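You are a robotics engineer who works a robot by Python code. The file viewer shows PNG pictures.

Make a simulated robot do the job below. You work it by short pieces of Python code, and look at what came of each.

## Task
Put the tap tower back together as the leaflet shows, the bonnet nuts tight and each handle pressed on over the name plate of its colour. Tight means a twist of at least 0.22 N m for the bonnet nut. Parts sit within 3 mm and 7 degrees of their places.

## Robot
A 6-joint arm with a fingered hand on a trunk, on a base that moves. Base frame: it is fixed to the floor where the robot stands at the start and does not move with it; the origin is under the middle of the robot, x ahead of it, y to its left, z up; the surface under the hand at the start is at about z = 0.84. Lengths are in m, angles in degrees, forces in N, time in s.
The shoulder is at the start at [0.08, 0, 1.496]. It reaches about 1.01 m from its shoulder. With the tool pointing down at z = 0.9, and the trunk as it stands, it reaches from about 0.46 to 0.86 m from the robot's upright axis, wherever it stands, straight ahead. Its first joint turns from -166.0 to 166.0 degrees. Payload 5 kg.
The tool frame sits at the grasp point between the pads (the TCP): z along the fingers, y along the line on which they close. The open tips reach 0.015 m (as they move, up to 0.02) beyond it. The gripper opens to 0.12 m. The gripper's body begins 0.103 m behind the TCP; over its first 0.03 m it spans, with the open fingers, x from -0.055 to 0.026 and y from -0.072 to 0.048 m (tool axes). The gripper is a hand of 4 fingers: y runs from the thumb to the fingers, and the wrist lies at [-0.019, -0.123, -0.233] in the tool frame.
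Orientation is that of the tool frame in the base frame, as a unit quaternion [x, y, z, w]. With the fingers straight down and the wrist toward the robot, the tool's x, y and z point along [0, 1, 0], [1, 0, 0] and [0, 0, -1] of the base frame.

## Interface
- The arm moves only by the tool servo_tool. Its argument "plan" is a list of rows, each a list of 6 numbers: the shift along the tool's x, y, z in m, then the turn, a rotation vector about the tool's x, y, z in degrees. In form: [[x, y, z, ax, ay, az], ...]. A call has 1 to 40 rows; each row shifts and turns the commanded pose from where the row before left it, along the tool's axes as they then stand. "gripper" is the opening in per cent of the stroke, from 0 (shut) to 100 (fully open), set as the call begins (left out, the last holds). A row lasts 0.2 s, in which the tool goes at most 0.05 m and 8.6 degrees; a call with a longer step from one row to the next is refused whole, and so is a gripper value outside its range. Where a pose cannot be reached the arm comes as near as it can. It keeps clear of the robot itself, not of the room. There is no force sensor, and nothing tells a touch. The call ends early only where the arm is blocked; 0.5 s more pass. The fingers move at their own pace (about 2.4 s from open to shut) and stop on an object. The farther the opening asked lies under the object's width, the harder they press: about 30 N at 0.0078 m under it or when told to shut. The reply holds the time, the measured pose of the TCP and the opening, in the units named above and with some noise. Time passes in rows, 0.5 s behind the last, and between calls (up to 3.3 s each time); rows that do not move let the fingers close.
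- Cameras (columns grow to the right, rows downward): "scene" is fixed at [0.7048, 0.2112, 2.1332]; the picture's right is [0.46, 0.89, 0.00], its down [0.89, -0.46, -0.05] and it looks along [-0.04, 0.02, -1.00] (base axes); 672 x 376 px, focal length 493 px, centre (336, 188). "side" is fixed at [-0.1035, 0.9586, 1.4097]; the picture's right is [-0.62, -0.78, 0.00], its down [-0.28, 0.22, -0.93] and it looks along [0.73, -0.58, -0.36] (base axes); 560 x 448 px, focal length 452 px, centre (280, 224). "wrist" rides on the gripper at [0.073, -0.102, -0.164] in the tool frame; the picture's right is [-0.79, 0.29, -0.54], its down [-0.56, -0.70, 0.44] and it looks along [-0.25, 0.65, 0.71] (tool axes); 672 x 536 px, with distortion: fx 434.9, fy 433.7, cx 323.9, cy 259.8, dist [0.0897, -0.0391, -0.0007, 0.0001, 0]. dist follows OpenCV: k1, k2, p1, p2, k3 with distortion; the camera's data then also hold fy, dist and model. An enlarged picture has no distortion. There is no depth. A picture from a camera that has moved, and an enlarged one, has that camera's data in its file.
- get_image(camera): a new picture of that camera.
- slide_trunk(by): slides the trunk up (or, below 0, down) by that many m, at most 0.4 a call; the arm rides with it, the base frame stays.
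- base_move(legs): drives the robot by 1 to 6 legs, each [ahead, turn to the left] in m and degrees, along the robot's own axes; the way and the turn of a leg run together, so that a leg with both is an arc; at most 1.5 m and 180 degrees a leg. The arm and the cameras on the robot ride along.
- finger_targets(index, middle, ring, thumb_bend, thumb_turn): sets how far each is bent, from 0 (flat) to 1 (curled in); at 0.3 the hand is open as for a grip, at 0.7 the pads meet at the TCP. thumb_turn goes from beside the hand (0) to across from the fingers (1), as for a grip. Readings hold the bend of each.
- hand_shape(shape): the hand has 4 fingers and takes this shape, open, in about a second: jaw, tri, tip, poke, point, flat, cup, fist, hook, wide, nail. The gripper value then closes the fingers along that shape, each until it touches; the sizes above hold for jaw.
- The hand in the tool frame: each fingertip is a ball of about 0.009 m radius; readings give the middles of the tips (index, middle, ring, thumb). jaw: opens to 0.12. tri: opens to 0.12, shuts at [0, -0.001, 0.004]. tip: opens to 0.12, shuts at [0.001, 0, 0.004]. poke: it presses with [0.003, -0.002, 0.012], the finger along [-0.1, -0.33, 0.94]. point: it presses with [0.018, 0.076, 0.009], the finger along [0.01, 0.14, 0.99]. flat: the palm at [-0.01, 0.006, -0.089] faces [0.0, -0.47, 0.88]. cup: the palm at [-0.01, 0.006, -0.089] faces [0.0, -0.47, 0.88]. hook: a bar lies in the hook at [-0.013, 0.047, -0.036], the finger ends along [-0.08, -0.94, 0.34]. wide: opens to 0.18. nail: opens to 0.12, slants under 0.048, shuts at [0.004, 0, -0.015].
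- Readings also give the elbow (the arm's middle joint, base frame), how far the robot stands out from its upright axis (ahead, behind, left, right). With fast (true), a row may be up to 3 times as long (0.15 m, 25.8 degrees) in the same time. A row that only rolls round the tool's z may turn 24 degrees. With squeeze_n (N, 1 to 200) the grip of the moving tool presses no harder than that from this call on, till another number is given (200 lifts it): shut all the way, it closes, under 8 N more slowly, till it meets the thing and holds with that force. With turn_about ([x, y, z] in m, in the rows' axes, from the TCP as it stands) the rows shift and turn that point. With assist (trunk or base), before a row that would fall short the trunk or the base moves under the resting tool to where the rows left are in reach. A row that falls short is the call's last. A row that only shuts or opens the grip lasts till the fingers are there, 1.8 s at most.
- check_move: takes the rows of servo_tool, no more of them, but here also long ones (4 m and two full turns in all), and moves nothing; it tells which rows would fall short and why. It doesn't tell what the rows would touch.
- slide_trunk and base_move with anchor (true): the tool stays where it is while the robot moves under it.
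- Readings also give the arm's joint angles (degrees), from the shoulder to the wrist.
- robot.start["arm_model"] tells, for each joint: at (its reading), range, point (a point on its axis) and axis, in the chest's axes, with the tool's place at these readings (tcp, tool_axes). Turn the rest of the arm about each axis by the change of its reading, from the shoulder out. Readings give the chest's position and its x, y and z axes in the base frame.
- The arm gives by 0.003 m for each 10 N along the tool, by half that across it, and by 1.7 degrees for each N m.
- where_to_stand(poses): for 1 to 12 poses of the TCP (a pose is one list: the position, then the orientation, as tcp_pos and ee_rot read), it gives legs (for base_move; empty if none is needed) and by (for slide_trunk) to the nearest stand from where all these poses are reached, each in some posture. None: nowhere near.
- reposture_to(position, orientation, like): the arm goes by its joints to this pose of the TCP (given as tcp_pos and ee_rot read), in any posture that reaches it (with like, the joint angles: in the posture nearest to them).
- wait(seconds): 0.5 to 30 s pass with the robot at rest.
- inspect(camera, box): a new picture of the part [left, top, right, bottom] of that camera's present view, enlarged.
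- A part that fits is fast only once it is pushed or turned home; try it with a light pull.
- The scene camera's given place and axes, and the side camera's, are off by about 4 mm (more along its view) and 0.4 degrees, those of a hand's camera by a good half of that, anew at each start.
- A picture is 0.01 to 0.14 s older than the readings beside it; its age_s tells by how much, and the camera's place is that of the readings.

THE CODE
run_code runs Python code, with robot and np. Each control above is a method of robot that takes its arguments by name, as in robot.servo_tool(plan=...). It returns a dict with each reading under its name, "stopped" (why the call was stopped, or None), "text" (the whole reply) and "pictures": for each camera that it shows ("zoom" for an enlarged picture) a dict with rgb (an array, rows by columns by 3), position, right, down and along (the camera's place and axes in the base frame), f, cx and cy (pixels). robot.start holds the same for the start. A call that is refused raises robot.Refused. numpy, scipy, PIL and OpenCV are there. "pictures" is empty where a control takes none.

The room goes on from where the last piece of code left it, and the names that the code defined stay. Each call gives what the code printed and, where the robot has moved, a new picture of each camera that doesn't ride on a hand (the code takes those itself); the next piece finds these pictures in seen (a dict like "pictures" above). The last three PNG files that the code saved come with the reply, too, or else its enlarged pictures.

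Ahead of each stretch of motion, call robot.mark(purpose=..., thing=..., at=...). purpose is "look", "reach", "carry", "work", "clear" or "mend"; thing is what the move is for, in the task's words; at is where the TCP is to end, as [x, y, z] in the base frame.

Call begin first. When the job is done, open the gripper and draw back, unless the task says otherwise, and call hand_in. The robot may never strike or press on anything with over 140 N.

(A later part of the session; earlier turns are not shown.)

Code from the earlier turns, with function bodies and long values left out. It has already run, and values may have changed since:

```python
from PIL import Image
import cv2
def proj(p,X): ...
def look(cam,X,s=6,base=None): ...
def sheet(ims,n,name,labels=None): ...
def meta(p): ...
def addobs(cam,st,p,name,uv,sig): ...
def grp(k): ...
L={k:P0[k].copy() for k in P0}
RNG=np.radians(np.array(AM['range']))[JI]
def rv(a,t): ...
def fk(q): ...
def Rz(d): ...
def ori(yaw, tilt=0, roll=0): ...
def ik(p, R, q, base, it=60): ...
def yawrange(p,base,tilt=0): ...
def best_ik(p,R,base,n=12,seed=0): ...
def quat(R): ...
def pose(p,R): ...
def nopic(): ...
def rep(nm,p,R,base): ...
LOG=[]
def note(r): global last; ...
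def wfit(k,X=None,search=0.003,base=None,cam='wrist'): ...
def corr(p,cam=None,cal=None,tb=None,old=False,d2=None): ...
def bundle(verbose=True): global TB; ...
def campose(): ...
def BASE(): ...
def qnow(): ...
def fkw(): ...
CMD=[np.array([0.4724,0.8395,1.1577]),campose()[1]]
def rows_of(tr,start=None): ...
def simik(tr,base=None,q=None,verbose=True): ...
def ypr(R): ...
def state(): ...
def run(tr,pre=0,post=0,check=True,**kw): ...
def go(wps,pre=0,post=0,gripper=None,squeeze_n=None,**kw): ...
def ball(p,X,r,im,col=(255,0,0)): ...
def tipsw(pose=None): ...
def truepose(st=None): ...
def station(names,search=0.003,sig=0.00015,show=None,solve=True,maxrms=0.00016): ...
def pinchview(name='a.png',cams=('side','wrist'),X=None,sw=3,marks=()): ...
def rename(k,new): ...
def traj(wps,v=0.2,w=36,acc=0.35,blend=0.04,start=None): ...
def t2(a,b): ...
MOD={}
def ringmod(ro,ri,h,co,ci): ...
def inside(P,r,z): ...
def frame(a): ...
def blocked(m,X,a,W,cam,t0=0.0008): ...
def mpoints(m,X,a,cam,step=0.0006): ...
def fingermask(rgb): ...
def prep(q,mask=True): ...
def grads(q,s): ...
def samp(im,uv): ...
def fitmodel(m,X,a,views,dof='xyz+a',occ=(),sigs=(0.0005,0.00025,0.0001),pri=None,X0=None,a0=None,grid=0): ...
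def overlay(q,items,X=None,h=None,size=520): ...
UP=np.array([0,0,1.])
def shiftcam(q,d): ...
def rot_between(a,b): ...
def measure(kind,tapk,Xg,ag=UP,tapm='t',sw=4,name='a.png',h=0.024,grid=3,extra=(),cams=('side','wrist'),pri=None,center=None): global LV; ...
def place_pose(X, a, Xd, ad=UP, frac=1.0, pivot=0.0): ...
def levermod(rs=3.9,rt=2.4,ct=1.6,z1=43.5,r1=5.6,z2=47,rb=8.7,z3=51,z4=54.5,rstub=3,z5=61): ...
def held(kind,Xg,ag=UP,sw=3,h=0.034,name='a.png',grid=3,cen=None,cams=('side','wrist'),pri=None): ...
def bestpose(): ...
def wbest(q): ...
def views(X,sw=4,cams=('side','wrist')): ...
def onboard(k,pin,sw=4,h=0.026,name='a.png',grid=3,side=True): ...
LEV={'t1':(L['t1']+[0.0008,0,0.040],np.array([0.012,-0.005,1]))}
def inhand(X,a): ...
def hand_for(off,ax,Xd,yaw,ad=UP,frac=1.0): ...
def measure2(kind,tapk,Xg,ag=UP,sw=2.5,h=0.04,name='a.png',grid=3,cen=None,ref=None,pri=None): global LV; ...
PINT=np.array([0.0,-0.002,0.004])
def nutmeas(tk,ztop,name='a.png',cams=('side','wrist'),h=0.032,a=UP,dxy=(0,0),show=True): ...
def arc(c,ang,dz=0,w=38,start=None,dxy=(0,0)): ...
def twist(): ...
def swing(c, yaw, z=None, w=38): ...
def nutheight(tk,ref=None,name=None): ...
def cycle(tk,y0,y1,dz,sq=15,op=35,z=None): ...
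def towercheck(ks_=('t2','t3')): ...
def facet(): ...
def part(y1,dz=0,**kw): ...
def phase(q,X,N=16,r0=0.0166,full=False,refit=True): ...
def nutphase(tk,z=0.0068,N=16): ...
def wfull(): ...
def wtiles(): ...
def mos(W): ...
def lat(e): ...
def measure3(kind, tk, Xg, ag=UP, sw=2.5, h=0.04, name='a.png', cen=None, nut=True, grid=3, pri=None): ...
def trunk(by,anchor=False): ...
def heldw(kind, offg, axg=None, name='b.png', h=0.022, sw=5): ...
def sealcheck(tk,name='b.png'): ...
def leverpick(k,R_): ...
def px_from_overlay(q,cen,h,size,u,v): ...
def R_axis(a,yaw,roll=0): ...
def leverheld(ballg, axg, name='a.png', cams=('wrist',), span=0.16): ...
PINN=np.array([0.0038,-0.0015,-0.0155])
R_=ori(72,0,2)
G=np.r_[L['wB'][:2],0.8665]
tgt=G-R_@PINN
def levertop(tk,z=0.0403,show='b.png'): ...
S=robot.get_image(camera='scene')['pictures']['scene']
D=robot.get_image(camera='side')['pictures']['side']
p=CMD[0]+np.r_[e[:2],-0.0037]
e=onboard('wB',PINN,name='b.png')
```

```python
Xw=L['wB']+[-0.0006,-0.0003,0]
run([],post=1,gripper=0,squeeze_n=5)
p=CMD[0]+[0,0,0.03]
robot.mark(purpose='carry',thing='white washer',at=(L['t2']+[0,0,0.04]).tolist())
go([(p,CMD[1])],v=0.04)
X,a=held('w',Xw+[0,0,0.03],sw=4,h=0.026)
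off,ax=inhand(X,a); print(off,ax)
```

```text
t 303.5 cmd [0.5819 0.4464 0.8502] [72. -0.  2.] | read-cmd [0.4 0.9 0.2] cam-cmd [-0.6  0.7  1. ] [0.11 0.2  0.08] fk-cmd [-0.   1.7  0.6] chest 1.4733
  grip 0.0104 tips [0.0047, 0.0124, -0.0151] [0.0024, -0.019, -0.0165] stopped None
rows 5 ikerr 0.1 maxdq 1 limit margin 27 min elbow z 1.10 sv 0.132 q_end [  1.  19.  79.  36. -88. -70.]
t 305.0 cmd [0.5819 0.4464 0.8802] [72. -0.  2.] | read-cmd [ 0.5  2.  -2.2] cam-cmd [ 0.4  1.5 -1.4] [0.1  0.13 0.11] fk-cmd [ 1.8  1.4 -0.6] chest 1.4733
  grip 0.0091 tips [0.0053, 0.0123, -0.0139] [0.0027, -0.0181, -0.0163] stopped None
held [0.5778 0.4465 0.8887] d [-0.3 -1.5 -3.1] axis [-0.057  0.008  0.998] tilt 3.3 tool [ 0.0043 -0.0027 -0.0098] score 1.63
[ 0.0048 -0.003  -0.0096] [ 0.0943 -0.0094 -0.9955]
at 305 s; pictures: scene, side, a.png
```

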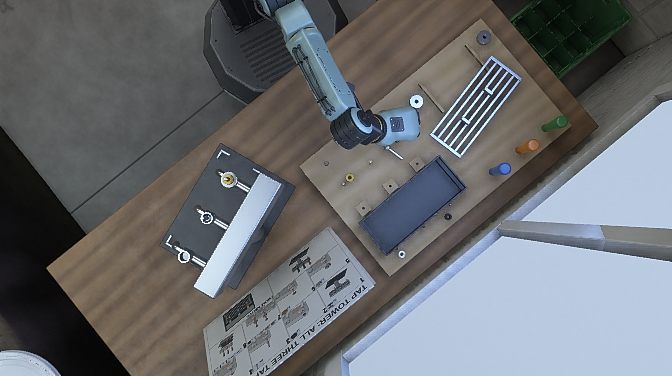

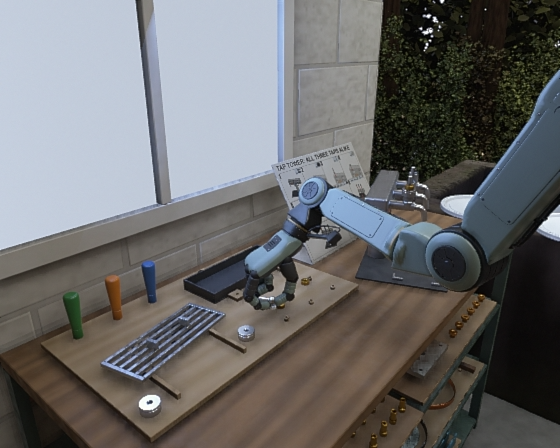

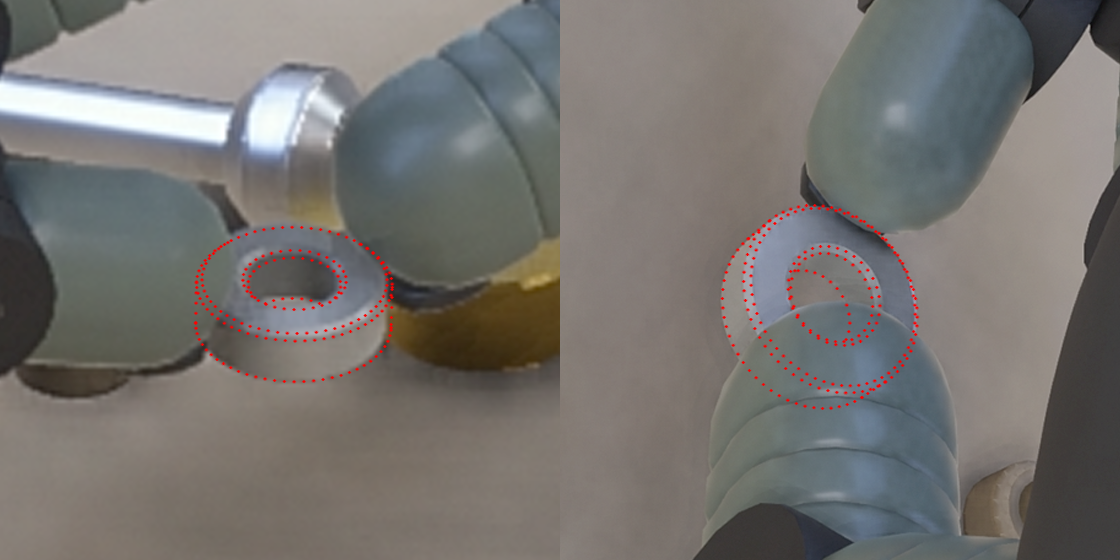

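```python
hb=MOD['w']['P'][:,1].min(); print(hb)
Xd=LEV['t2'][0]+[0,0,0.007-hb]
p,R=hand_for(off,ax,Xd,22)
print(p,ypr(R))
wps=[(CMD[0]+[0,-0.02,0.10],CMD[1]),(np.array([0.585,0.20,1.145]),ori(48,0,ypr(R)[2])),(p+[0,0.01,0.025],R),(p,R,0.06)]
go(wps,v=0.22,blend=[0.08,0.10,0.02,0])
X,a=measure3('w','t2',Xd,nut=False)
```

```text
-0.0055
[ 0.5993 -0.0403  1.1188] [22.0254 -0.5379  5.4129]
rows 19 ikerr 24.3 maxdq 5 limit margin 0 min elbow z 1.10 sv 0.127 q_end [  46.   45.   74.   37. -105.  -51.]
Traceback (most recent call last):
  File "code115", line 7, in <module>
    go(wps,v=0.22,blend=[0.08,0.10,0.02,0])
    ~~^^^^^^^^^^^^^^^^^^^^^^^^^^^^^^^^^^^^^
  File "code19", line 108, in go
    return run(traj(wps,**kw) if len(wps) else [],pre,post,**k)
  File "code19", line 97, in run
    em,mx,mg,_=simik(tr); assert em<0.002 and mx<30,'ik'
                                 ^^^^^^^^^^^^^^^^^^
AssertionError: ik
at 305 s; pictures: none, as the robot has not moved
```

```python
print(np.degrees(RNG).round())
for yaw in (30,22,10,0,-10,-20,-33,-50):
    p,R=hand_for(off,ax,Xd,yaw)
    for ch in (1.473,1.53):
        b=BASE()[:3]+(ch,)
        r=best_ik(p,R,b,n=1); print(yaw,ch,r and np.degrees(r[0]).round(),end=' | ')
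    print()
p,R=hand_for(off,ax,Xd,22)
tr=traj(wps,v=0.22,blend=[0.08,0.10,0.02,0]); q=qnow()
for pp,RR in tr:
    q,e_,ps,s=ik(pp,RR,q,BASE()); print(pp.round(3),ypr(RR).round(),np.degrees(q).round(),round(e_*1e3,1))
```

```text
[[-164.  164.]
 [ -66.  124.]
 [   2.  147.]
 [-164.  164.]
 [-115.  115.]
 [-172.  172.]]
30 1.473 [  46.   48.   69.   38. -107.  -58.] | 30 1.53 [  46.   45.   65.   37. -101.  -63.] | 
22 1.473 [  46.   45.   74.   37. -105.  -51.] | 22 1.53 [ 46.  42.  70.  36. -99. -55.] | 
10 1.473 [  46.   42.   82.   33. -102.  -40.] | 10 1.53 [ 46.  38.  78.  32. -96. -44.] | 
0 1.473 [  45.   39.   87.   28. -100.  -31.] | 0 1.53 [ 45.  35.  83.  28. -93. -34.] | 
-10 1.473 [ 44.  37.  91.  23. -98. -22.] | -10 1.53 [ 44.  33.  88.  23. -91. -25.] | 
-20 1.473 [ 42.  35.  95.  17. -97. -13.] | -20 1.53 [ 42.  31.  92.  17. -89. -15.] | 
-33 1.473 [ 40.  33.  99.   8. -96.  -1.] | -33 1.53 [ 40.  29.  95.   8. -88.  -2.] | 
-50 1.473 [ 36.  32. 101.  -5. -96.  15.] | -50 1.53 [ 36.  27.  98.  -4. -88.  15.] | 
[0.582 0.445 0.888] [72. -0.  2.] [  1.  19.  81.  36. -89. -69.] 0.0
[0.582 0.441 0.909] [72.  0.  2.] [  2.  19.  84.  36. -92. -68.] 0.0
[0.582 0.43  0.941] [72.  0.  2.] [  3.  20.  88.  36. -97. -65.] 0.0
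[0.582 0.41  0.978] [70.  0.  2.] [   5.   21.   93.   37. -102.  -62.] 0.0
[0.582 0.383 1.01 ] [67.  0.  3.] [   8.   23.   96.   38. -106.  -59.] 0.0
[0.583 0.35  1.036] [64.  0.  3.] [  12.   24.   98.   39. -109.  -56.] 0.0
[0.583 0.316 1.061] [60.  0.  4.] [  16.   26.  100.   40. -112.  -54.] 0.0
[0.584 0.282 1.086] [57.  0.  4.] [  19.   28.  101.   41. -115.  -51.] 1.0
[0.585 0.246 1.108] [53.  0.  5.] [  23.   31.  101.   42. -115.  -49.] 15.8
[0.586 0.208 1.126] [49.  0.  5.] [  27.   33.  100.   43. -115.  -47.] 23.8
[0.587 0.168 1.138] [44. -0.  5.] [  31.   36.   98.   43. -115.  -47.] 24.3
[0.59  0.126 1.144] [40. -0.  5.] [  34.   38.   95.   42. -115.  -46.] 17.3
[0.592 0.084 1.144] [35. -0.  5.] [  38.   40.   91.   41. -115.  -47.] 3.6
[0.595 0.042 1.144] [30. -0.  5.] [  41.   42.   87.   40. -113.  -47.] 0.0
[0.597 0.005 1.144] [26. -0.  5.] [  43.   44.   82.   38. -111.  -48.] 0.0
[ 0.599 -0.02   1.143] [23. -1.  5.] [  45.   45.   79.   38. -109.  -48.] 0.0
[ 0.599 -0.031  1.136] [22. -1.  5.] [  45.   46.   77.   37. -107.  -49.] 0.0
[ 0.599 -0.037  1.126] [22. -1.  5.] [  46.   46.   75.   37. -106.  -50.] 0.0
[ 0.599 -0.04   1.119] [22. -1.  5.] [  46.   45.   74.   37. -105.  -51.] 0.1
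at 305 s; pictures: none, as the robot has not moved
```

```python
p,R=hand_for(off,ax,Xd,22)
wps=[(CMD[0]+[0.01,-0.02,0.10],CMD[1]),(np.array([0.63,0.20,1.14]),ori(42,5,4)),(p+[0.003,0.012,0.025],R),(p,R,0.06)]
go(wps,v=0.22,blend=[0.08,0.10,0.02,0])
X,a=measure3('w','t2',Xd,nut=False)
```

```text
rows 19 ikerr 0.1 maxdq 4 limit margin 4 min elbow z 1.10 sv 0.127 q_end [  46.   45.   74.   37. -105.  -51.]
t 309.1 cmd [ 0.5993 -0.0403  1.1188] [22.  -0.5  5.4] | read-cmd [-0.4  2.7 -0.3] cam-cmd [-0.5  1.7 -0.1] [0.21 0.05 0.35] fk-cmd [-0.   2.1 -0.1] chest 1.4733
  grip 0.009 tips [0.0053, 0.0123, -0.0139] [0.0027, -0.0181, -0.0163] stopped None
wrist shift [-0.07  0.96  0.04] 1.2 | part top-tap [-0.07  1.33 51.86] bottom-levertop [0.42 0.56 6.12] axis [-0.069  0.131  0.989] tilt 8.5 score 2.16
at 309 s; pictures: scene, side, a.png
```

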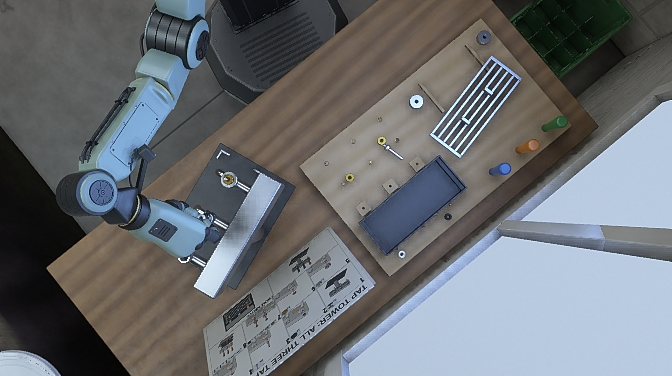

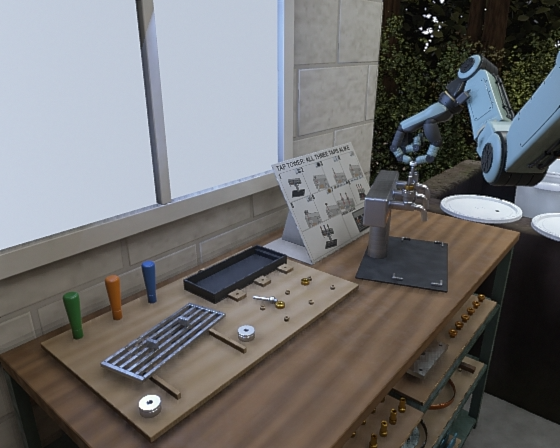

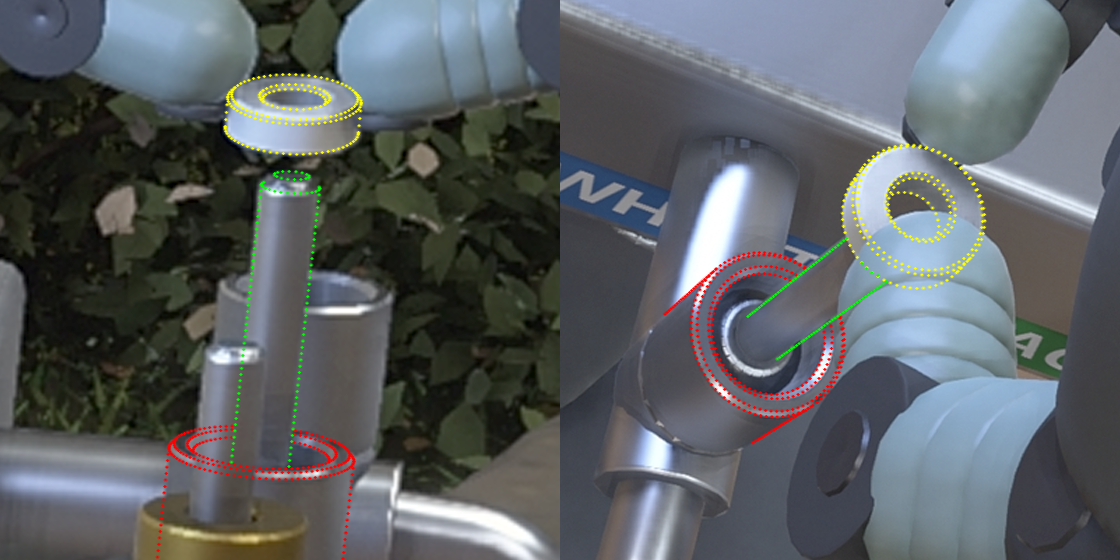

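```python
p,R=place_pose(X,a,LEV['t2'][0]+[0,0,0.0015-hb],frac=0.7,pivot=hb)
print(ypr(R))
go([(p,R)],v=0.03)
X,a=measure3('w','t2',LEV['t2'][0]+[0,0,0.0015-hb],ag=np.array([-0.02,0.04,1]),nut=False)
```

```text
[22.1114 -1.1226 11.3375]
rows 3 ikerr 0.1 maxdq 4 limit margin 9 min elbow z 1.22 sv 0.112 q_end [  47.   48.   67.   39. -106.  -50.]
t 310.1 cmd [ 0.5987 -0.0405  1.1137] [22.1 -1.1 11.3] | read-cmd [1.1 1.6 0. ] cam-cmd [1.  0.9 0.1] [-0.13  0.04  0.34] fk-cmd [1.7 1.6 0.5] chest 1.4733
  grip 0.009 tips [0.0053, 0.0123, -0.0139] [0.0027, -0.0181, -0.0163] stopped None
wrist shift [-0.01  0.15  0.02] 0.93 | part top-tap [ 0.98  0.41 47.9 ] bottom-levertop [1.32 0.1  2.11] axis [-0.041  0.047  0.998] tilt 3.6 score 2.21
at 310 s; pictures: scene, side, a.png
```

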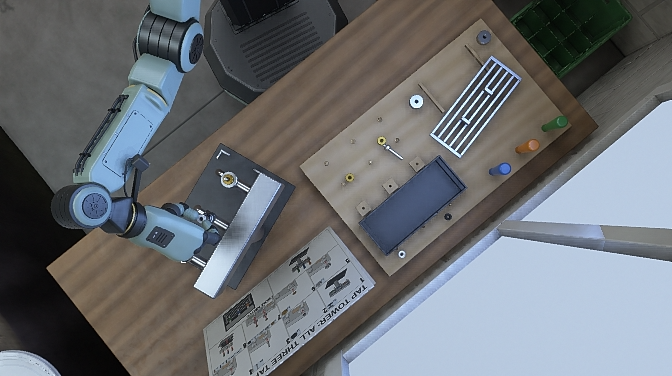

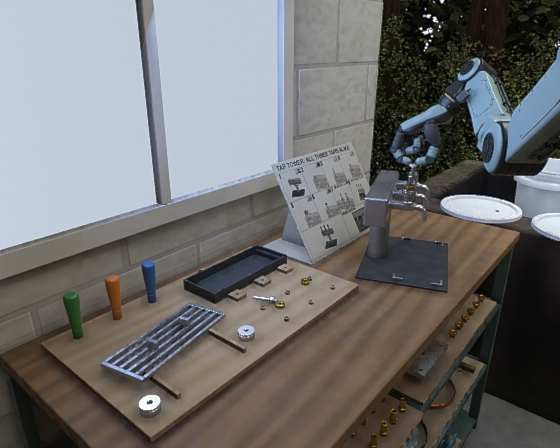

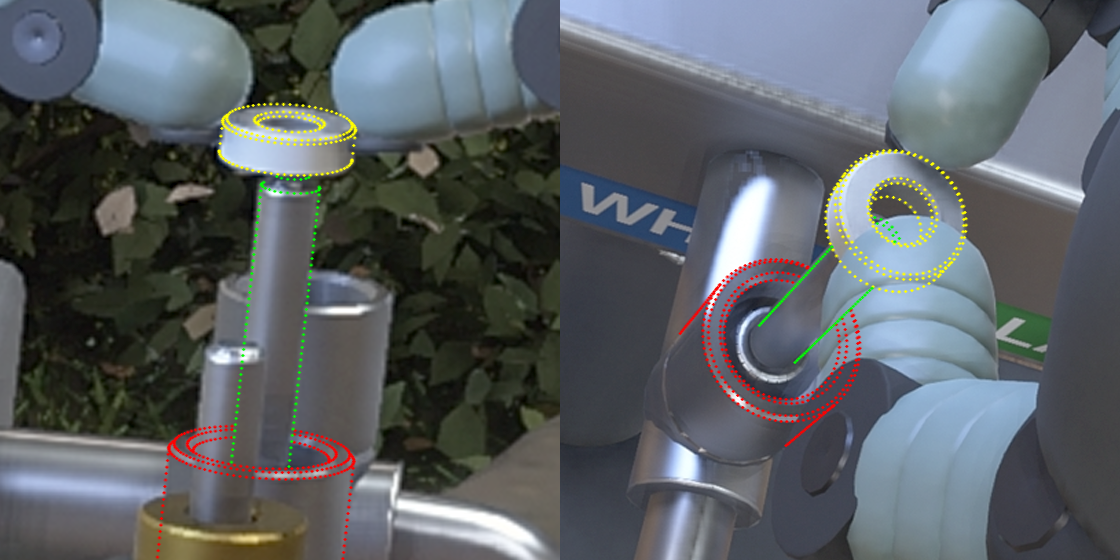

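```python
p1=CMD[0]+[-0.0013,-0.0001,-0.0005]; p2=p1+[0,0,-0.013]
go([(p1,CMD[1],0.02),(p2,CMD[1],0.02)],blend=0.0003)
X,a=measure3('w','t2',L['t2']+[0,0,0.0345],ag=np.array([-0.02,0.02,1]),nut=False)
```

```text
rows 4 ikerr 0.0 maxdq 0 limit margin 9 min elbow z 1.23 sv 0.110 q_end [  47.   47.   66.   39. -105.  -51.]
t 311.2 cmd [ 0.5974 -0.0406  1.1002] [22.1 -1.1 11.3] | read-cmd [ 1.6  0.7 -0.8] cam-cmd [ 2.1  0.7 -1.2] [-0.29  0.    0.44] fk-cmd [ 2.   0.7 -0.3] chest 1.4733
  grip 0.009 tips [0.0053, 0.0123, -0.0139] [0.0027, -0.0181, -0.0163] stopped None
wrist shift [0.46 0.53 0.48] 0.89 | part top-tap [-0.33 -0.73 33.13] bottom-levertop [  0.07  -1.12 -12.66] axis [-0.052  0.063  0.997] tilt 4.7 score 2.09
at 311 s; pictures: scene, side, a.png
```

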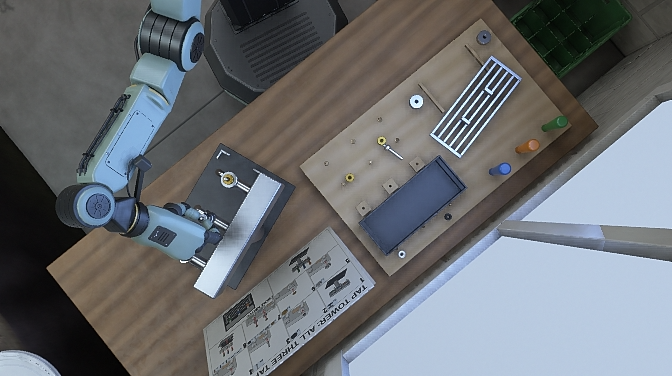

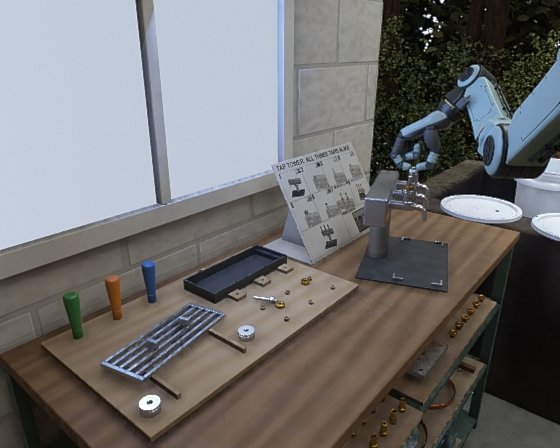

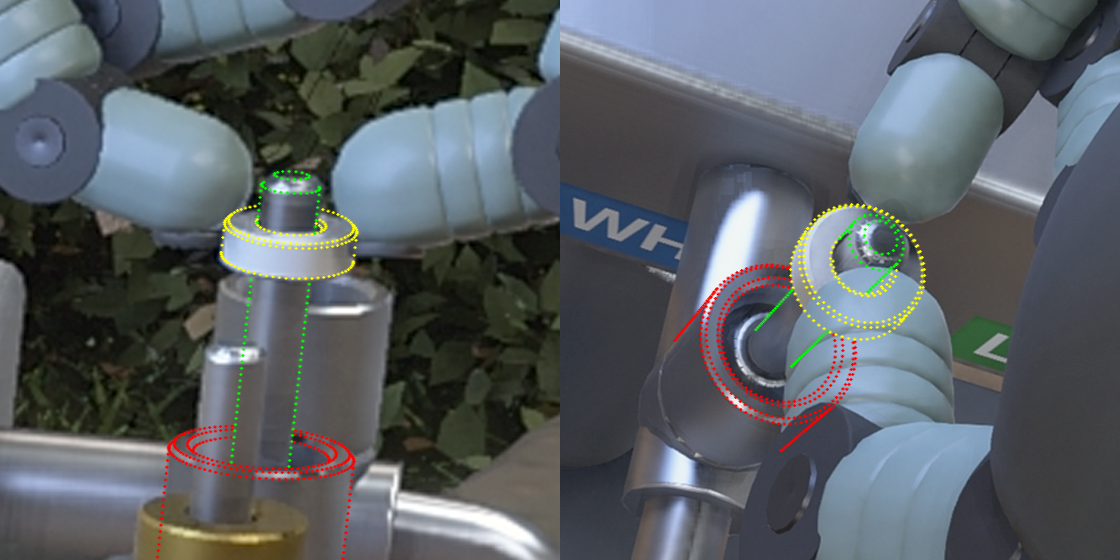

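```python
p=CMD[0]+[0,0.0003,-0.028]
go([(p,CMD[1])],v=0.04)
X,a=measure3('w','t2',L['t2']+[0,0,0.005],ag=np.array([-0.02,0.02,1]),nut=False,cen=L['t2']+[0,0,0.015]); print(last['chest axes'][0])
```

```text
rows 4 ikerr 0.1 maxdq 1 limit margin 11 min elbow z 1.22 sv 0.106 q_end [  47.   46.   64.   38. -102.  -53.]
t 312.4 cmd [ 0.5974 -0.0403  1.0722] [22.1 -1.1 11.3] | read-cmd [2.1 0.6 0.1] cam-cmd [ 1.8  0.8 -1.3] [-0.27  0.08  0.36] fk-cmd [2.7 1.5 0.2] chest 1.4733
  grip 0.009 tips [0.0053, 0.0123, -0.0139] [0.0027, -0.0181, -0.0163] stopped None
wrist shift [ 0.45 -0.47  0.29] 0.69 | part top-tap [-0.51  0.73  6.43] bottom-levertop [  0.33   0.43 -39.31] axis [-0.133  0.046  0.99 ] tilt 8.1 score 1.53
[0.9999, 0.011, -0.0001]
at 312 s; pictures: scene, side, a.png
```

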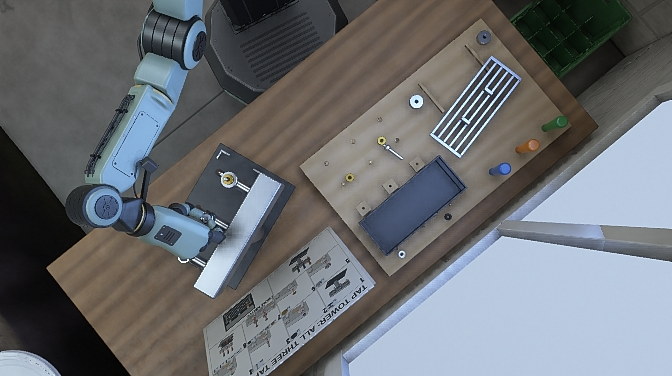

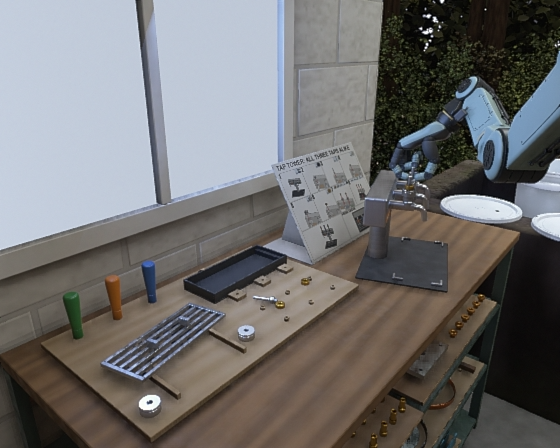

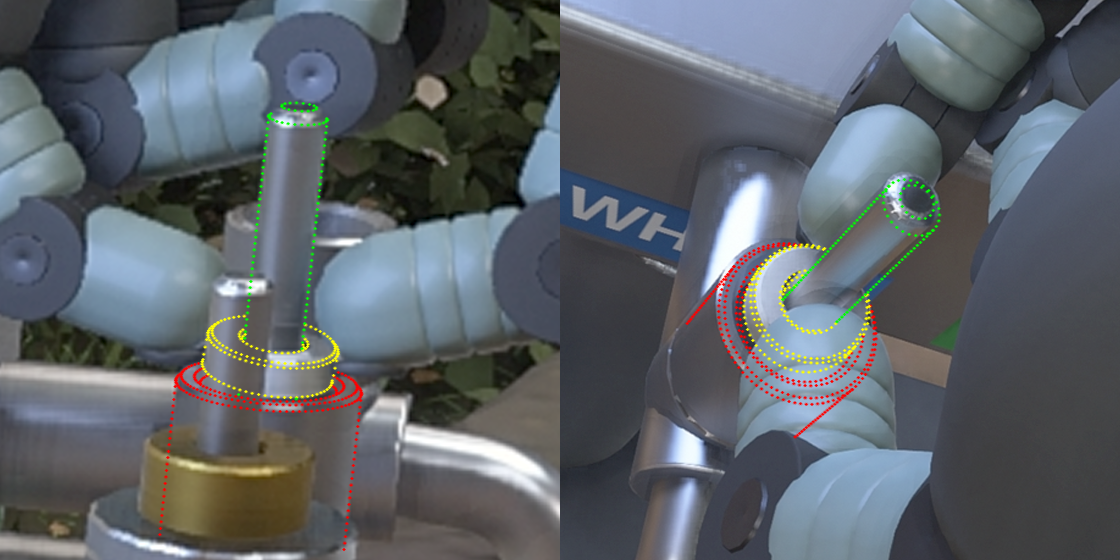

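```python
robot.mark(purpose='clear',thing='white washer',at=(CMD[0]+[0,0,0.065]).tolist())
run([],post=1,gripper=20)
X,a=measure3('w','t2',L['t2']+[0,0,0.0025],nut=False,cen=L['t2']+[0,0,0.012],h=0.03)
for l in LOG:
    if l.get('shape')=='tri' and 'cmd' in l: print(l['t'],l['cmd'][0],ypr(l['cmd'][1]).round(1),l['grip_width'],l['fingertips'],l['chest position'][2])
```

```text
t 313.8 cmd [ 0.5974 -0.0403  1.0722] [22.1 -1.1 11.3] | read-cmd [1.7 0.7 0. ] cam-cmd [ 1.2  0.8 -1.6] [-0.33 -0.15  0.48] fk-cmd [ 2.3  1.8 -0.3] chest 1.4733
  grip 0.0235 tips [0.0041, 0.0214, -0.0138] [0.0012, -0.0228, -0.0161] stopped None
wrist shift [0.35 0.53 0.39] 0.92 | part top-tap [-0.45  0.36  2.62] bottom-levertop [ -0.41   0.76 -43.16] axis [ 0.016 -0.081  0.997] tilt 4.7 score 1.6
96.2 [0.5555 0.3555 0.874 ] [40. -0.  0.] 0.0514 [[0.0113, 0.035, 0.0051], [-0.0109, 0.0348, 0.0041], [-0.0332, -0.009, -0.0656], [-0.0006, -0.0339, 0.0031]] 1.527
97.0 [0.5552 0.3552 0.8725] [40. -0.  0.] 0.038 [[0.0106, 0.0265, 0.0052], [-0.0109, 0.0245, 0.0043], [-0.0332, -0.009, -0.0656], [0.0002, -0.0297, 0.0031]] 1.527
98.3 [0.5552 0.3552 0.9075] [40. -0.  0.] 0.0249 [[0.0126, 0.0206, 0.0055], [-0.0126, 0.0182, 0.0043], [-0.0331, -0.008, -0.0738], [0.0, -0.025, 0.0031]] 1.527
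102.0 [0.5442 0.0396 1.1429] [32.   0.7  1.7] 0.0249 [[0.0126, 0.0206, 0.0055], [-0.0112, 0.0192, 0.0045], [-0.0325, -0.0057, -0.0771], [0.0, -0.025, 0.0031]] 1.527
104.0 [0.5462 0.0412 1.1154] [32.   1.   2.5] 0.0265 [[0.0112, 0.0213, 0.004], [-0.0112, 0.0192, 0.0045], [-0.0322, -0.0046, -0.0768], [0.001, -0.0253, 0.0037]] 1.527
106.0 [0.5453 0.042  1.0909] [32.   1.   2.5] 0.0265 [[0.0112, 0.0213, 0.004], [-0.0112, 0.0192, 0.0045], [-0.0322, -0.0046, -0.0768], [-0.0006, -0.0247, 0.0028]] 1.527
106.8 [0.545  0.0418 1.0869] [32.   1.   2.5] 0.0272 [[0.0117, 0.0204, 0.004], [-0.0112, 0.0192, 0.0045], [-0.0322, -0.0046, -0.0768], [-0.0006, -0.0247, 0.0028]] 1.5251
109.2 [0.5438 0.0415 1.0864] [-30.    1.    2.5] 0.0266 [[0.0117, 0.0204, 0.004], [-0.0112, 0.0192, 0.0045], [-0.0322, -0.0046, -0.0768], [-0.0006, -0.0247, 0.0028]] 1.525
111.6 [0.543  0.0426 1.0859] [-98.    1.    2.5] 0.0266 [[0.0107, 0.0198, 0.005], [-0.011, 0.02, 0.0039], [-0.0322, -0.0046, -0.0768], [-0.0006, -0.0247, 0.0028]] 1.5251
117.4 [0.5451 0.0422 1.086 ] [48. -0.  0.] 0.0436 [[0.0118, 0.0297, 0.0045], [-0.0108, 0.03, 0.0036], [-0.0334, -0.0084, -0.0649], [-0.0003, -0.0311, 0.003]] 1.5249
123.3 [0.5431 0.0425 1.0854] [-100.   -0.    0.] 0.0268 [[0.0109, 0.0205, 0.0048], [-0.0123, 0.0181, 0.0035], [-0.0329, -0.005, -0.0767], [-0.0003, -0.025, 0.0027]] 1.5249
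129.2 [0.5451 0.0422 1.0854] [48. -0.  0.] 0.0445 [[0.0113, 0.0314, 0.004], [-0.0117, 0.0302, 0.004], [-0.0336, -0.0085, -0.0662], [0.0001, -0.0309, 0.0035]] 1.5256
135.0 [0.5431 0.0425 1.0848] [-100.   -0.    0.] 0.023 [[0.012, 0.0192, 0.0044], [-0.0113, 0.018, 0.005], [-0.033, -0.0048, -0.0783], [0.0004, -0.0262, 0.0038]] 1.526
141.1 [0.5451 0.0422 1.0848] [48. -0.  0.] 0.0422 [[0.0109, 0.0303, 0.0045], [-0.0127, 0.0296, 0.0049], [-0.0329, -0.008, -0.0645], [0.0003, -0.031, 0.0034]] 1.5256
146.6 [0.5431 0.0425 1.0842] [-100.   -0.    0.] 0.0246 [[0.0124, 0.0203, 0.0047], [-0.0109, 0.0205, 0.0051], [-0.0333, -0.0034, -0.0781], [0.0, -0.024, 0.0029]] 1.5256
152.7 [0.5451 0.0422 1.0842] [48. -0.  0.] 0.042 [[0.0115, 0.0293, 0.0052], [-0.0109, 0.0295, 0.0052], [-0.0334, -0.0085, -0.0656], [-0.0005, -0.0313, 0.0029]] 1.5256
158.8 [0.5431 0.0425 1.0836] [-100.   -0.    0.] 0.0255 [[0.0111, 0.0206, 0.0047], [-0.0118, 0.021, 0.0048], [-0.0326, -0.0051, -0.0776], [0.0002, -0.0243, 0.0032]] 1.5257
164.8 [0.5451 0.0422 1.0836] [48. -0.  0.] 0.0416 [[0.0103, 0.0301, 0.0055], [-0.0121, 0.0304, 0.0046], [-0.0334, -0.009, -0.066], [0.0008, -0.0305, 0.0035]] 1.5256
170.1 [0.5431 0.0425 1.083 ] [-100.   -0.    0.] 0.0245 [[0.0111, 0.0204, 0.0047], [-0.0121, 0.0199, 0.0038], [-0.0331, -0.0055, -0.0768], [-0.0001, -0.0246, 0.0026]] 1.5256
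176.1 [0.5451 0.0422 1.083 ] [48. -0.  0.] 0.0429 [[0.0118, 0.0299, 0.0041], [-0.0115, 0.0304, 0.0036], [-0.0331, -0.0089, -0.0659], [-0.0001, -0.0323, 0.0039]] 1.5258
181.6 [0.5431 0.0425 1.0824] [-100.   -0.    0.] 0.025 [[0.0116, 0.02, 0.0048], [-0.0128, 0.0193, 0.004], [-0.0324, -0.0048, -0.0762], [-0.0011, -0.0249, 0.0026]] 1.5258
187.6 [0.5451 0.0422 1.0824] [48. -0.  0.] 0.0425 [[0.0119, 0.0294, 0.0055], [-0.0118, 0.0295, 0.0043], [-0.0322, -0.0078, -0.0671], [0.0004, -0.0311, 0.0031]] 1.5258
189.1 [0.5451 0.0422 1.0824] [48. -0.  0.] 0.0261 [[0.0118, 0.0188, 0.0049], [-0.0115, 0.0208, 0.0035], [-0.0327, -0.0078, -0.07], [0.0003, -0.0244, 0.0036]] 1.5258
191.9 [0.544  0.0416 1.0822] [-25.  -0.   0.] 0.0248 [[0.0114, 0.0204, 0.0052], [-0.0126, 0.019, 0.0037], [-0.033, -0.0058, -0.0775], [-0.0008, -0.0247, 0.0029]] 1.5258
193.9 [0.5434 0.042  1.0821] [-65.  -0.   0.] 0.0247 [[0.0114, 0.0204, 0.0052], [-0.012, 0.0199, 0.005], [-0.033, -0.0058, -0.0775], [-0.0018, -0.0245, 0.0027]] 1.5258
195.8 [0.5431 0.0425 1.082 ] [-100.   -0.    0.] 0.025 [[0.0119, 0.0198, 0.0053], [-0.0119, 0.0214, 0.0051], [-0.033, -0.0058, -0.0775], [-0.0014, -0.0253, 0.0033]] 1.5259
199.5 [0.5437 0.0417 1.0805] [-45.  -0.   0.] 0.0421 [[0.0113, 0.0297, 0.0044], [-0.0117, 0.0301, 0.0047], [-0.0332, -0.0094, -0.0662], [-0.0005, -0.031, 0.0036]] 1.5258
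200.6 [0.5437 0.0417 1.0805] [-45.  -0.   0.] 0.0289 [[0.0109, 0.0213, 0.0048], [-0.0116, 0.0231, 0.005], [-0.0332, -0.0094, -0.0662], [0.0006, -0.0287, 0.0037]] 1.5258
202.0 [0.5434 0.0419 1.0805] [-63.  -0.   0.] 0.0245 [[0.0114, 0.0192, 0.0043], [-0.0122, 0.0196, 0.0044], [-0.0331, -0.005, -0.0788], [-0.0036, -0.0235, 0.0027]] 1.5258
203.4 [0.5432 0.0422 1.0805] [-81.  -0.   0.] 0.0235 [[0.012, 0.0213, 0.0045], [-0.0122, 0.0165, 0.0027], [-0.0331, -0.005, -0.0788], [-0.0013, -0.0233, 0.0032]] 1.5256
204.9 [0.5432 0.0422 1.0805] [-81.  -0.   0.] 0.0436 [[0.0107, 0.0304, 0.0057], [-0.0115, 0.0297, 0.0039], [-0.0336, -0.008, -0.0659], [0.0012, -0.0322, 0.0025]] 1.5251
208.6 [0.6787 0.2301 0.9169] [-10.  -0.   2.] 0.0431 [[0.0107, 0.0304, 0.0057], [-0.0115, 0.0299, 0.0054], [-0.0326, -0.0094, -0.0663], [0.0012, -0.0322, 0.0025]] 1.5251
at 314 s; pictures: scene, side, a.png
```

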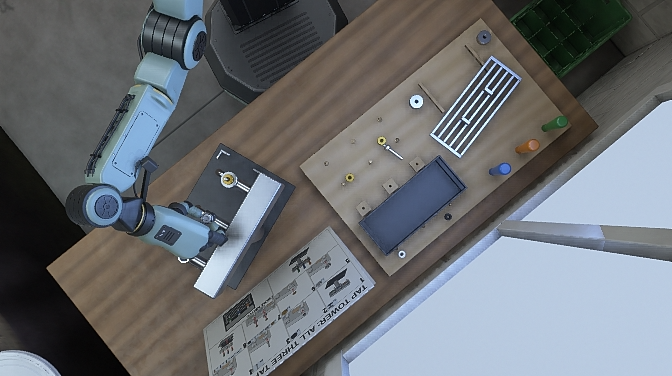

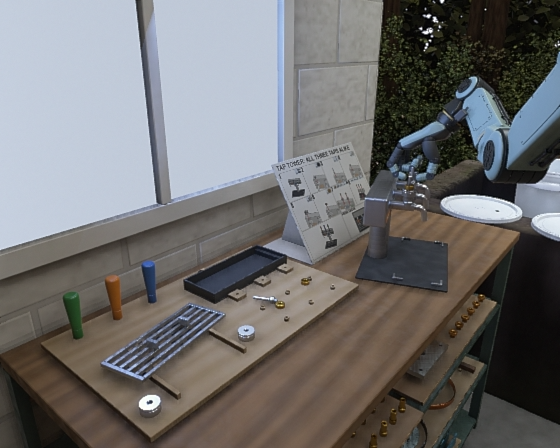

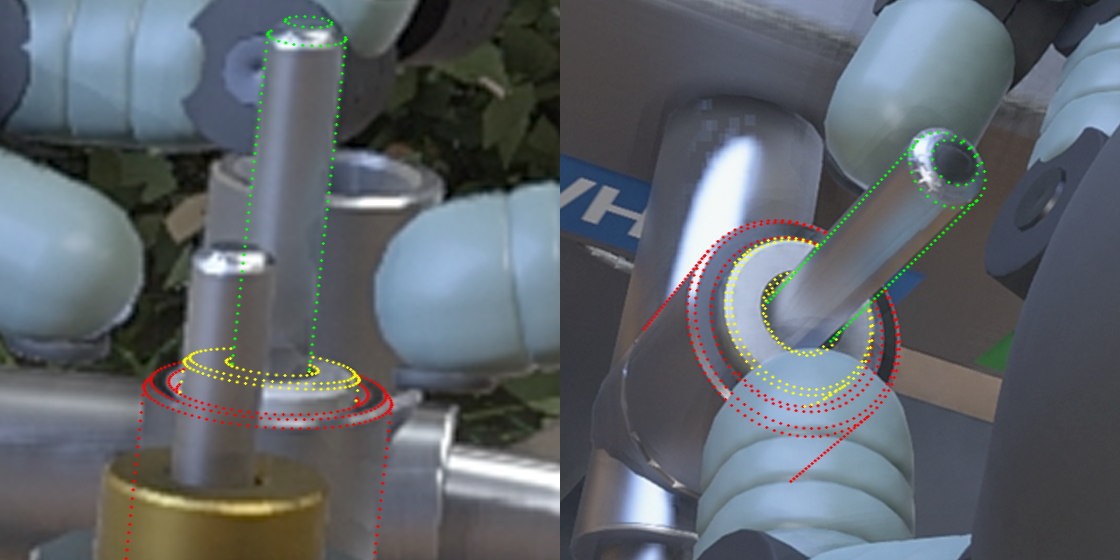

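```python
def topview(c,h=0.09,z=0.8565,size=700,s=4,marks=True):
    q=corr(look('scene',np.r_[c[:2],z],s=s))
    g=np.linspace(-h,h,size); # picture: up=+x, left=+y
    W=np.stack(np.broadcast_arrays(c[0]-g[:,None],c[1]-g[None,:],z),-1)
    uv=proj(q,W).astype(np.float32)-0.5; im=cv2.remap(q['rgb'],uv[...,0],uv[...,1],cv2.INTER_CUBIC)
    im=(255*(im/255.)**0.7).astype(np.uint8)
    if marks:
        for x in np.arange(np.ceil((c[0]-h)/0.02)*0.02,c[0]+h,0.02):
            v=int((c[0]+h-x)/(2*h)*size); cv2.line(im,(0,v),(8,v),(255,255,0),1); cv2.putText(im,'%.2f'%x,(10,v+4),0,0.4,(255,255,0),1,cv2.LINE_AA)
        for y in np.arange(np.ceil((c[1]-h)/0.02)*0.02,c[1]+h,0.02):
            u=int((c[1]+h-y)/(2*h)*size); cv2.line(im,(u,0),(u,8),(255,255,0),1); cv2.putText(im,'%.2f'%y,(u-14,22),0,0.4,(255,255,0),1,cv2.LINE_AA)
    return im
sheet([topview(np.array([0.58,0.53]),z=0.866,size=560),topview(np.array([0.63,0.42]),h=0.07,z=0.863,size=560,s=5)],2,'a.png')
sheet([corr(look('side',L['nutB'],s=4)),corr(look('side',np.array([0.64,0.42,0.86]),s=6))],2,'b.png')
```

```text
at 314 s; pictures: a.png, b.png
```

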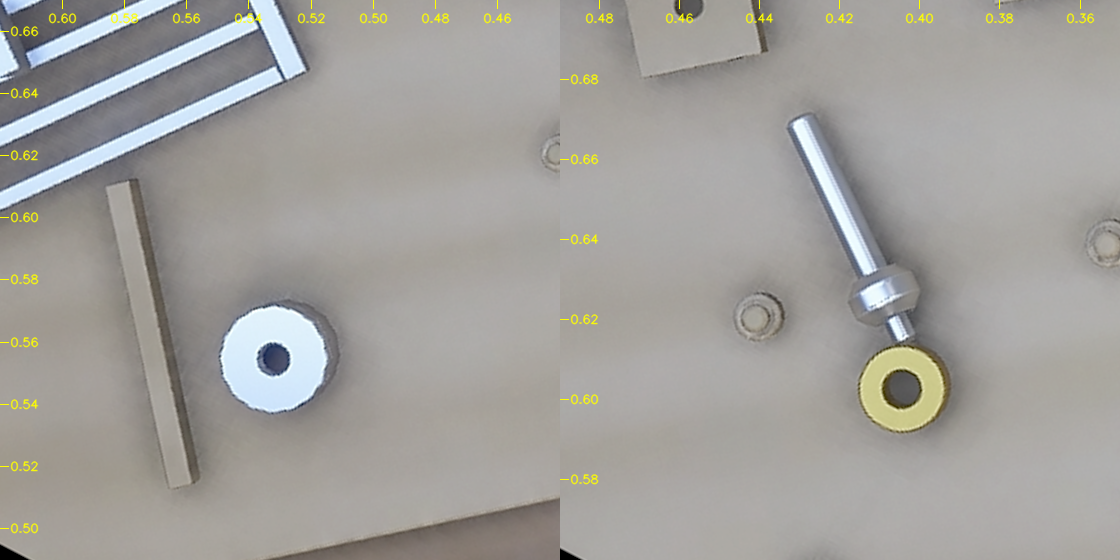

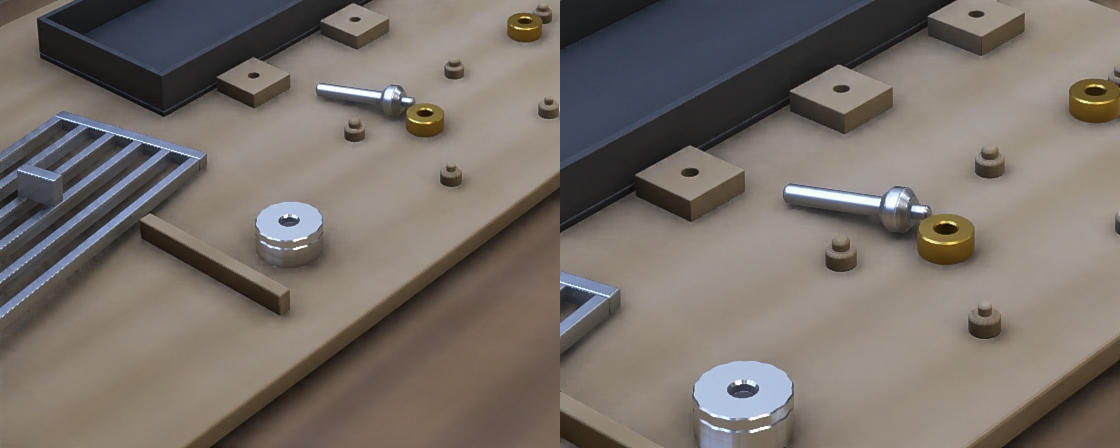

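```python
R=ori(12); pg=np.r_[L['nutB'][:2],0]-np.r_[(R@PINT)[:2],0]+[0,0,0.8725]
robot.mark(purpose='reach',thing='bonnet nut',at=pg.tolist())
wps=[(CMD[0]+[0,0.0,0.068],ori(22,0,7),0.12),(np.array([0.63,0.20,1.135]),ori(18,5,2)),(pg+[0.01,-0.03,0.12],ori(12,0,0)),(pg+[0,0,0.06],R)]
go(wps,v=0.22,blend=[0.015,0.10,0.04,0])
note(robot.hand_shape(shape='tri'))
go([(pg+[0,0,0.004],R)],v=0.05,gripper=45,pre=2)
e=onboard('nutB',PINT,sw=2.5,h=0.04)
```

```text
rows 20 ikerr 0.0 maxdq 7 limit margin 8 min elbow z 1.07 sv 0.109 q_end [-22.   7. 105.  -7. -76.  10.]
t 318.3 cmd [0.5573 0.5306 0.9325] [12. -0.  0.] | read-cmd [ 1.   1.6 -0.6] cam-cmd [ 0.8  1.4 -1.6] [-0.12  0.22  0.44] fk-cmd [ 1.   1.8 -0.5] chest 1.4733
  grip 0.0235 tips [0.0041, 0.0214, -0.0138] [0.0029, -0.0218, -0.0153] stopped None
rows 7 ikerr 0.1 maxdq 1 limit margin 40 min elbow z 1.07 sv 0.132 q_end [-22.   5.  98.  -7. -67.  11.]
t 322.6 cmd [0.5573 0.5306 0.8765] [12. -0.  0.] | read-cmd [ 0.   0.6 -1.9] cam-cmd [-1.   0.4 -1.7] [-0.05  0.32  0.36] fk-cmd [0.5 0.9 0. ] chest 1.4733
  grip 0.0533 tips [0.0109, 0.0364, 0.0052] [0.0005, -0.0371, 0.0039] stopped None
nutB seen-L [-0.04 -0.06  0.  ] part-pinch [ 0.07 -0.7   2.02] tool [-0.7  -0.1  -2.02] score 1.11 true-cmd [-0.1  0.7 -1.1]
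at 323 s; pictures: scene, side, a.png
```

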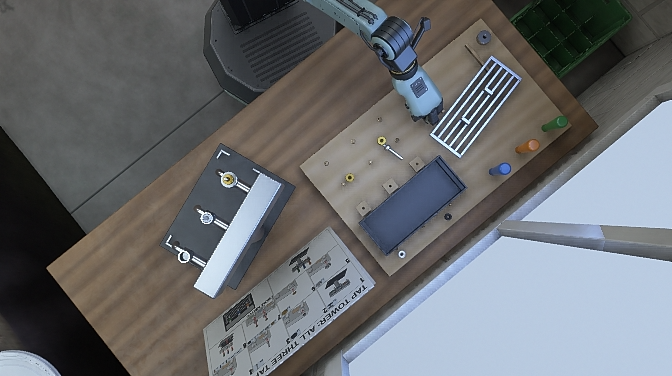

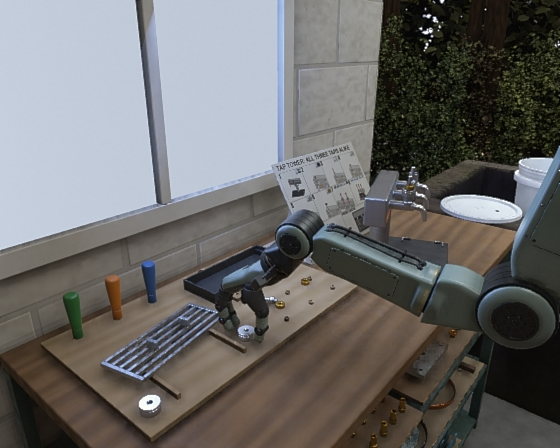

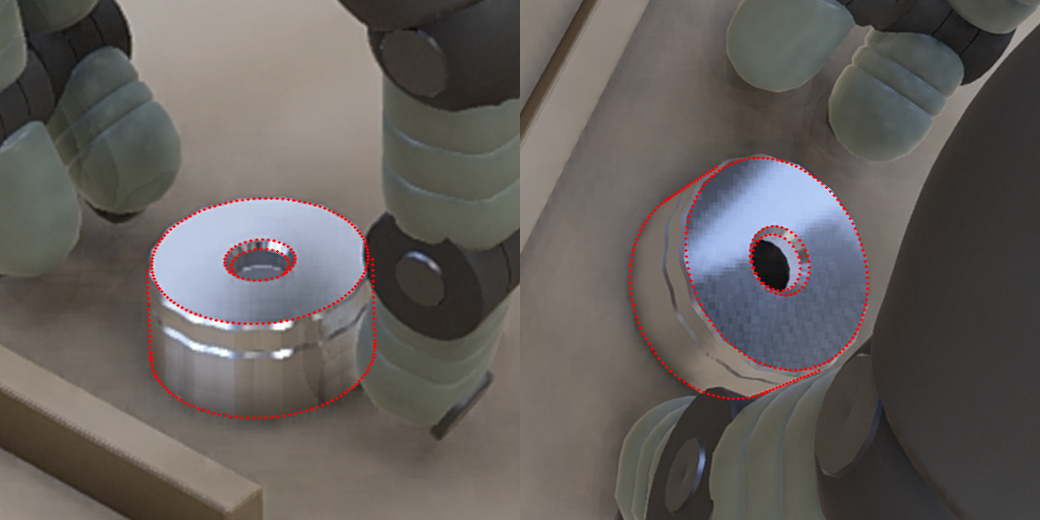

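```python
p=CMD[0]+np.r_[e[:2],-0.003]
go([(p,CMD[1])],v=0.03)
run([],post=2,gripper=0,squeeze_n=15)
robot.mark(purpose='carry',thing='bonnet nut',at=(L['t2']+[0,0,0.011]).tolist())
go([(CMD[0]+[0,0,0.035],CMD[1])],v=0.05)
X,a=held('n',L['nutB']+[0,0,0.035],sw=2.5,h=0.04)
off,ax=inhand(X,a); print(off,ax,last['fingertips'])
```

```text
rows 1 ikerr 0.0 maxdq 1 limit margin 49 min elbow z 1.07 sv 0.131 q_end [-22.   5.  97.  -7. -66.  11.]
t 323.1 cmd [0.5574 0.5299 0.8735] [12. -0.  0.] | read-cmd [-0.3  1.  -0.4] cam-cmd [ 0.3  1.3 -0.8] [-0.12  0.16  0.42] fk-cmd [ 1.   1.4 -0.6] chest 1.4733
  grip 0.0533 tips [0.0109, 0.0364, 0.0052] [0.0005, -0.0371, 0.0039] stopped None
t 325.2 cmd [0.5574 0.5299 0.8735] [12. -0.  0.] | read-cmd [-0.5  1.  -0.3] cam-cmd [ 0.1  1.3 -0.8] [-0.13  0.15  0.41] fk-cmd [1.4 1.1 0.3] chest 1.4733
  grip 0.0254 tips [0.0113, 0.0211, 0.005] [0.0004, -0.0232, 0.0032] stopped None
rows 4 ikerr 0.1 maxdq 2 limit margin 43 min elbow z 1.07 sv 0.133 q_end [-22.   6. 102.  -7. -72.  11.]
t 326.4 cmd [0.5574 0.5299 0.9085] [12. -0.  0.] | read-cmd [ 0.1  0.3 -0.8] cam-cmd [-0.8  0.3 -2.9] [-0.06  0.22  0.41] fk-cmd [ 0.1  1.8 -1.5] chest 1.4733
  grip 0.0258 tips [0.0113, 0.0211, 0.005] [0.0004, -0.0232, 0.0032] stopped None
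held [0.5586 0.5312 0.9073] d [ 3.2  1.  -1.1] axis [0.003 0.032 0.999] tilt 1.8 tool [ 0.0006  0.0022 -0.0017] score 1.68
[ 0.0001  0.0014 -0.0006] [ 0.0295  0.0076 -0.9995] [[0.0113, 0.0211, 0.005], [-0.0116, 0.0214, 0.0051], [-0.0333, -0.0052, -0.0779], [0.0004, -0.0232, 0.0032]]
at 326 s; pictures: scene, side, a.png
```

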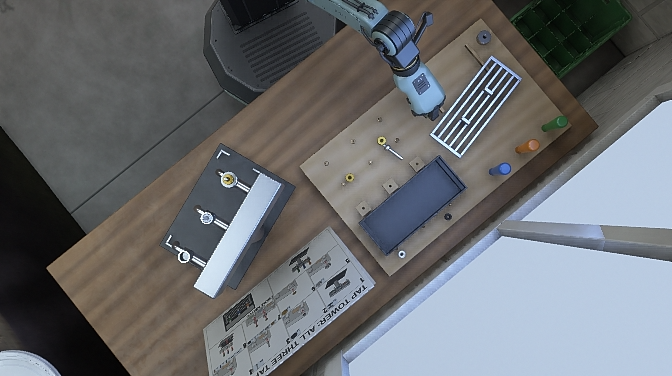

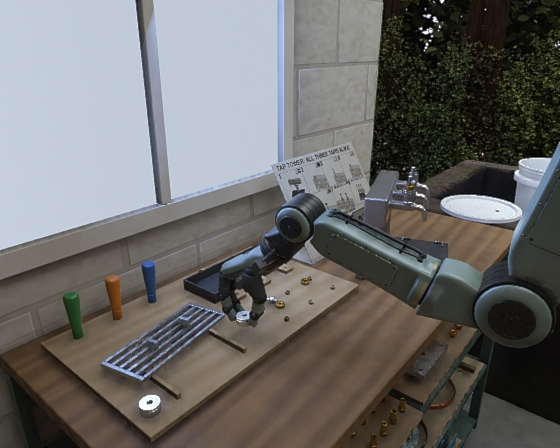

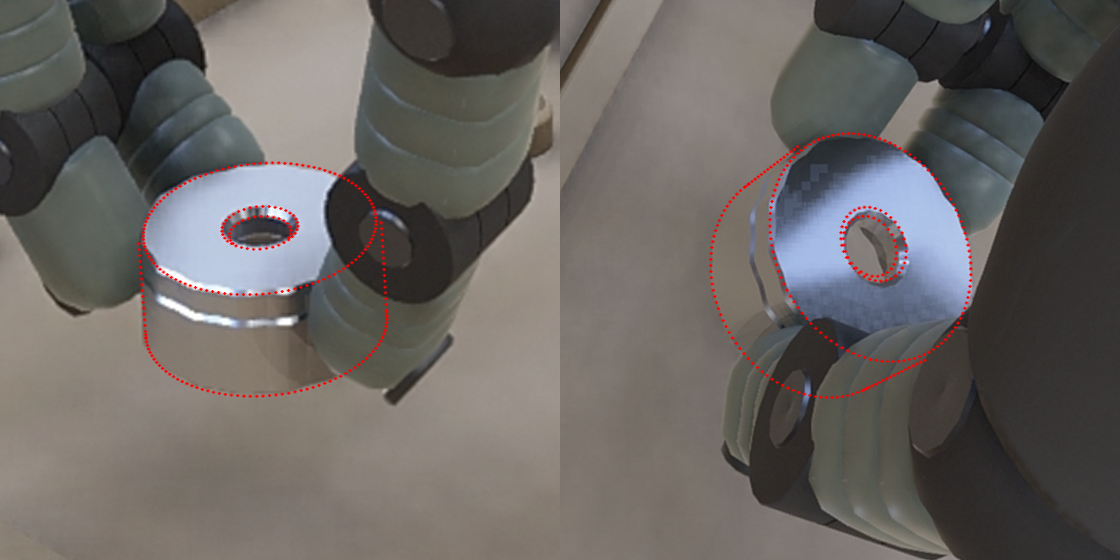

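```python
LEV['t2']=levertop('t2',show=None)
Xd=LEV['t2'][0]+[0,0,0.009]
p,R=hand_for(off,ax,Xd,40); print(p,ypr(R))
wps=[(CMD[0]+[0.01,-0.03,0.09],CMD[1]),(np.array([0.63,0.20,1.15]),ori(25,5,0)),(p+[0.003,0.008,0.026],R),(p+[0,0,0.012],R,0.06),(p,R,0.04)]
go(wps,v=0.22,blend=[0.08,0.10,0.012,0.003,0])
X,a=measure3('n','t2',Xd,nut=False,sw=2.2,h=0.045,cen=L['t2']+[0,0,0.025])
```

```text
lever top [-0.33 -0.01 40.3 ] 1.24
[ 0.5939 -0.0388  1.1248] [39.9936  0.4328  1.6879]
rows 21 ikerr 0.1 maxdq 8 limit margin 3 min elbow z 1.07 sv 0.115 q_end [  46.   49.   69.   40. -110.  -68.]
t 331.3 cmd [ 0.5939 -0.0388  1.1248] [40.   0.4  1.7] | read-cmd [2.5 1.  0.5] cam-cmd [2.4 2.  0.2] [ 0.16 -0.04  0.26] fk-cmd [ 3.3  2.6 -0.3] chest 1.4733
  grip 0.0255 tips [0.0113, 0.0211, 0.005] [0.0004, -0.0232, 0.0032] stopped None
wrist shift [1.07 0.69 1.21] 1.05 | part top-tap [ 1.11  0.55 49.09] bottom-levertop [ 1.15  0.79 -8.4 ] axis [ 0.017 -0.013  1.   ] tilt 1.2 score 2.16
at 331 s; pictures: scene, side, a.png
```

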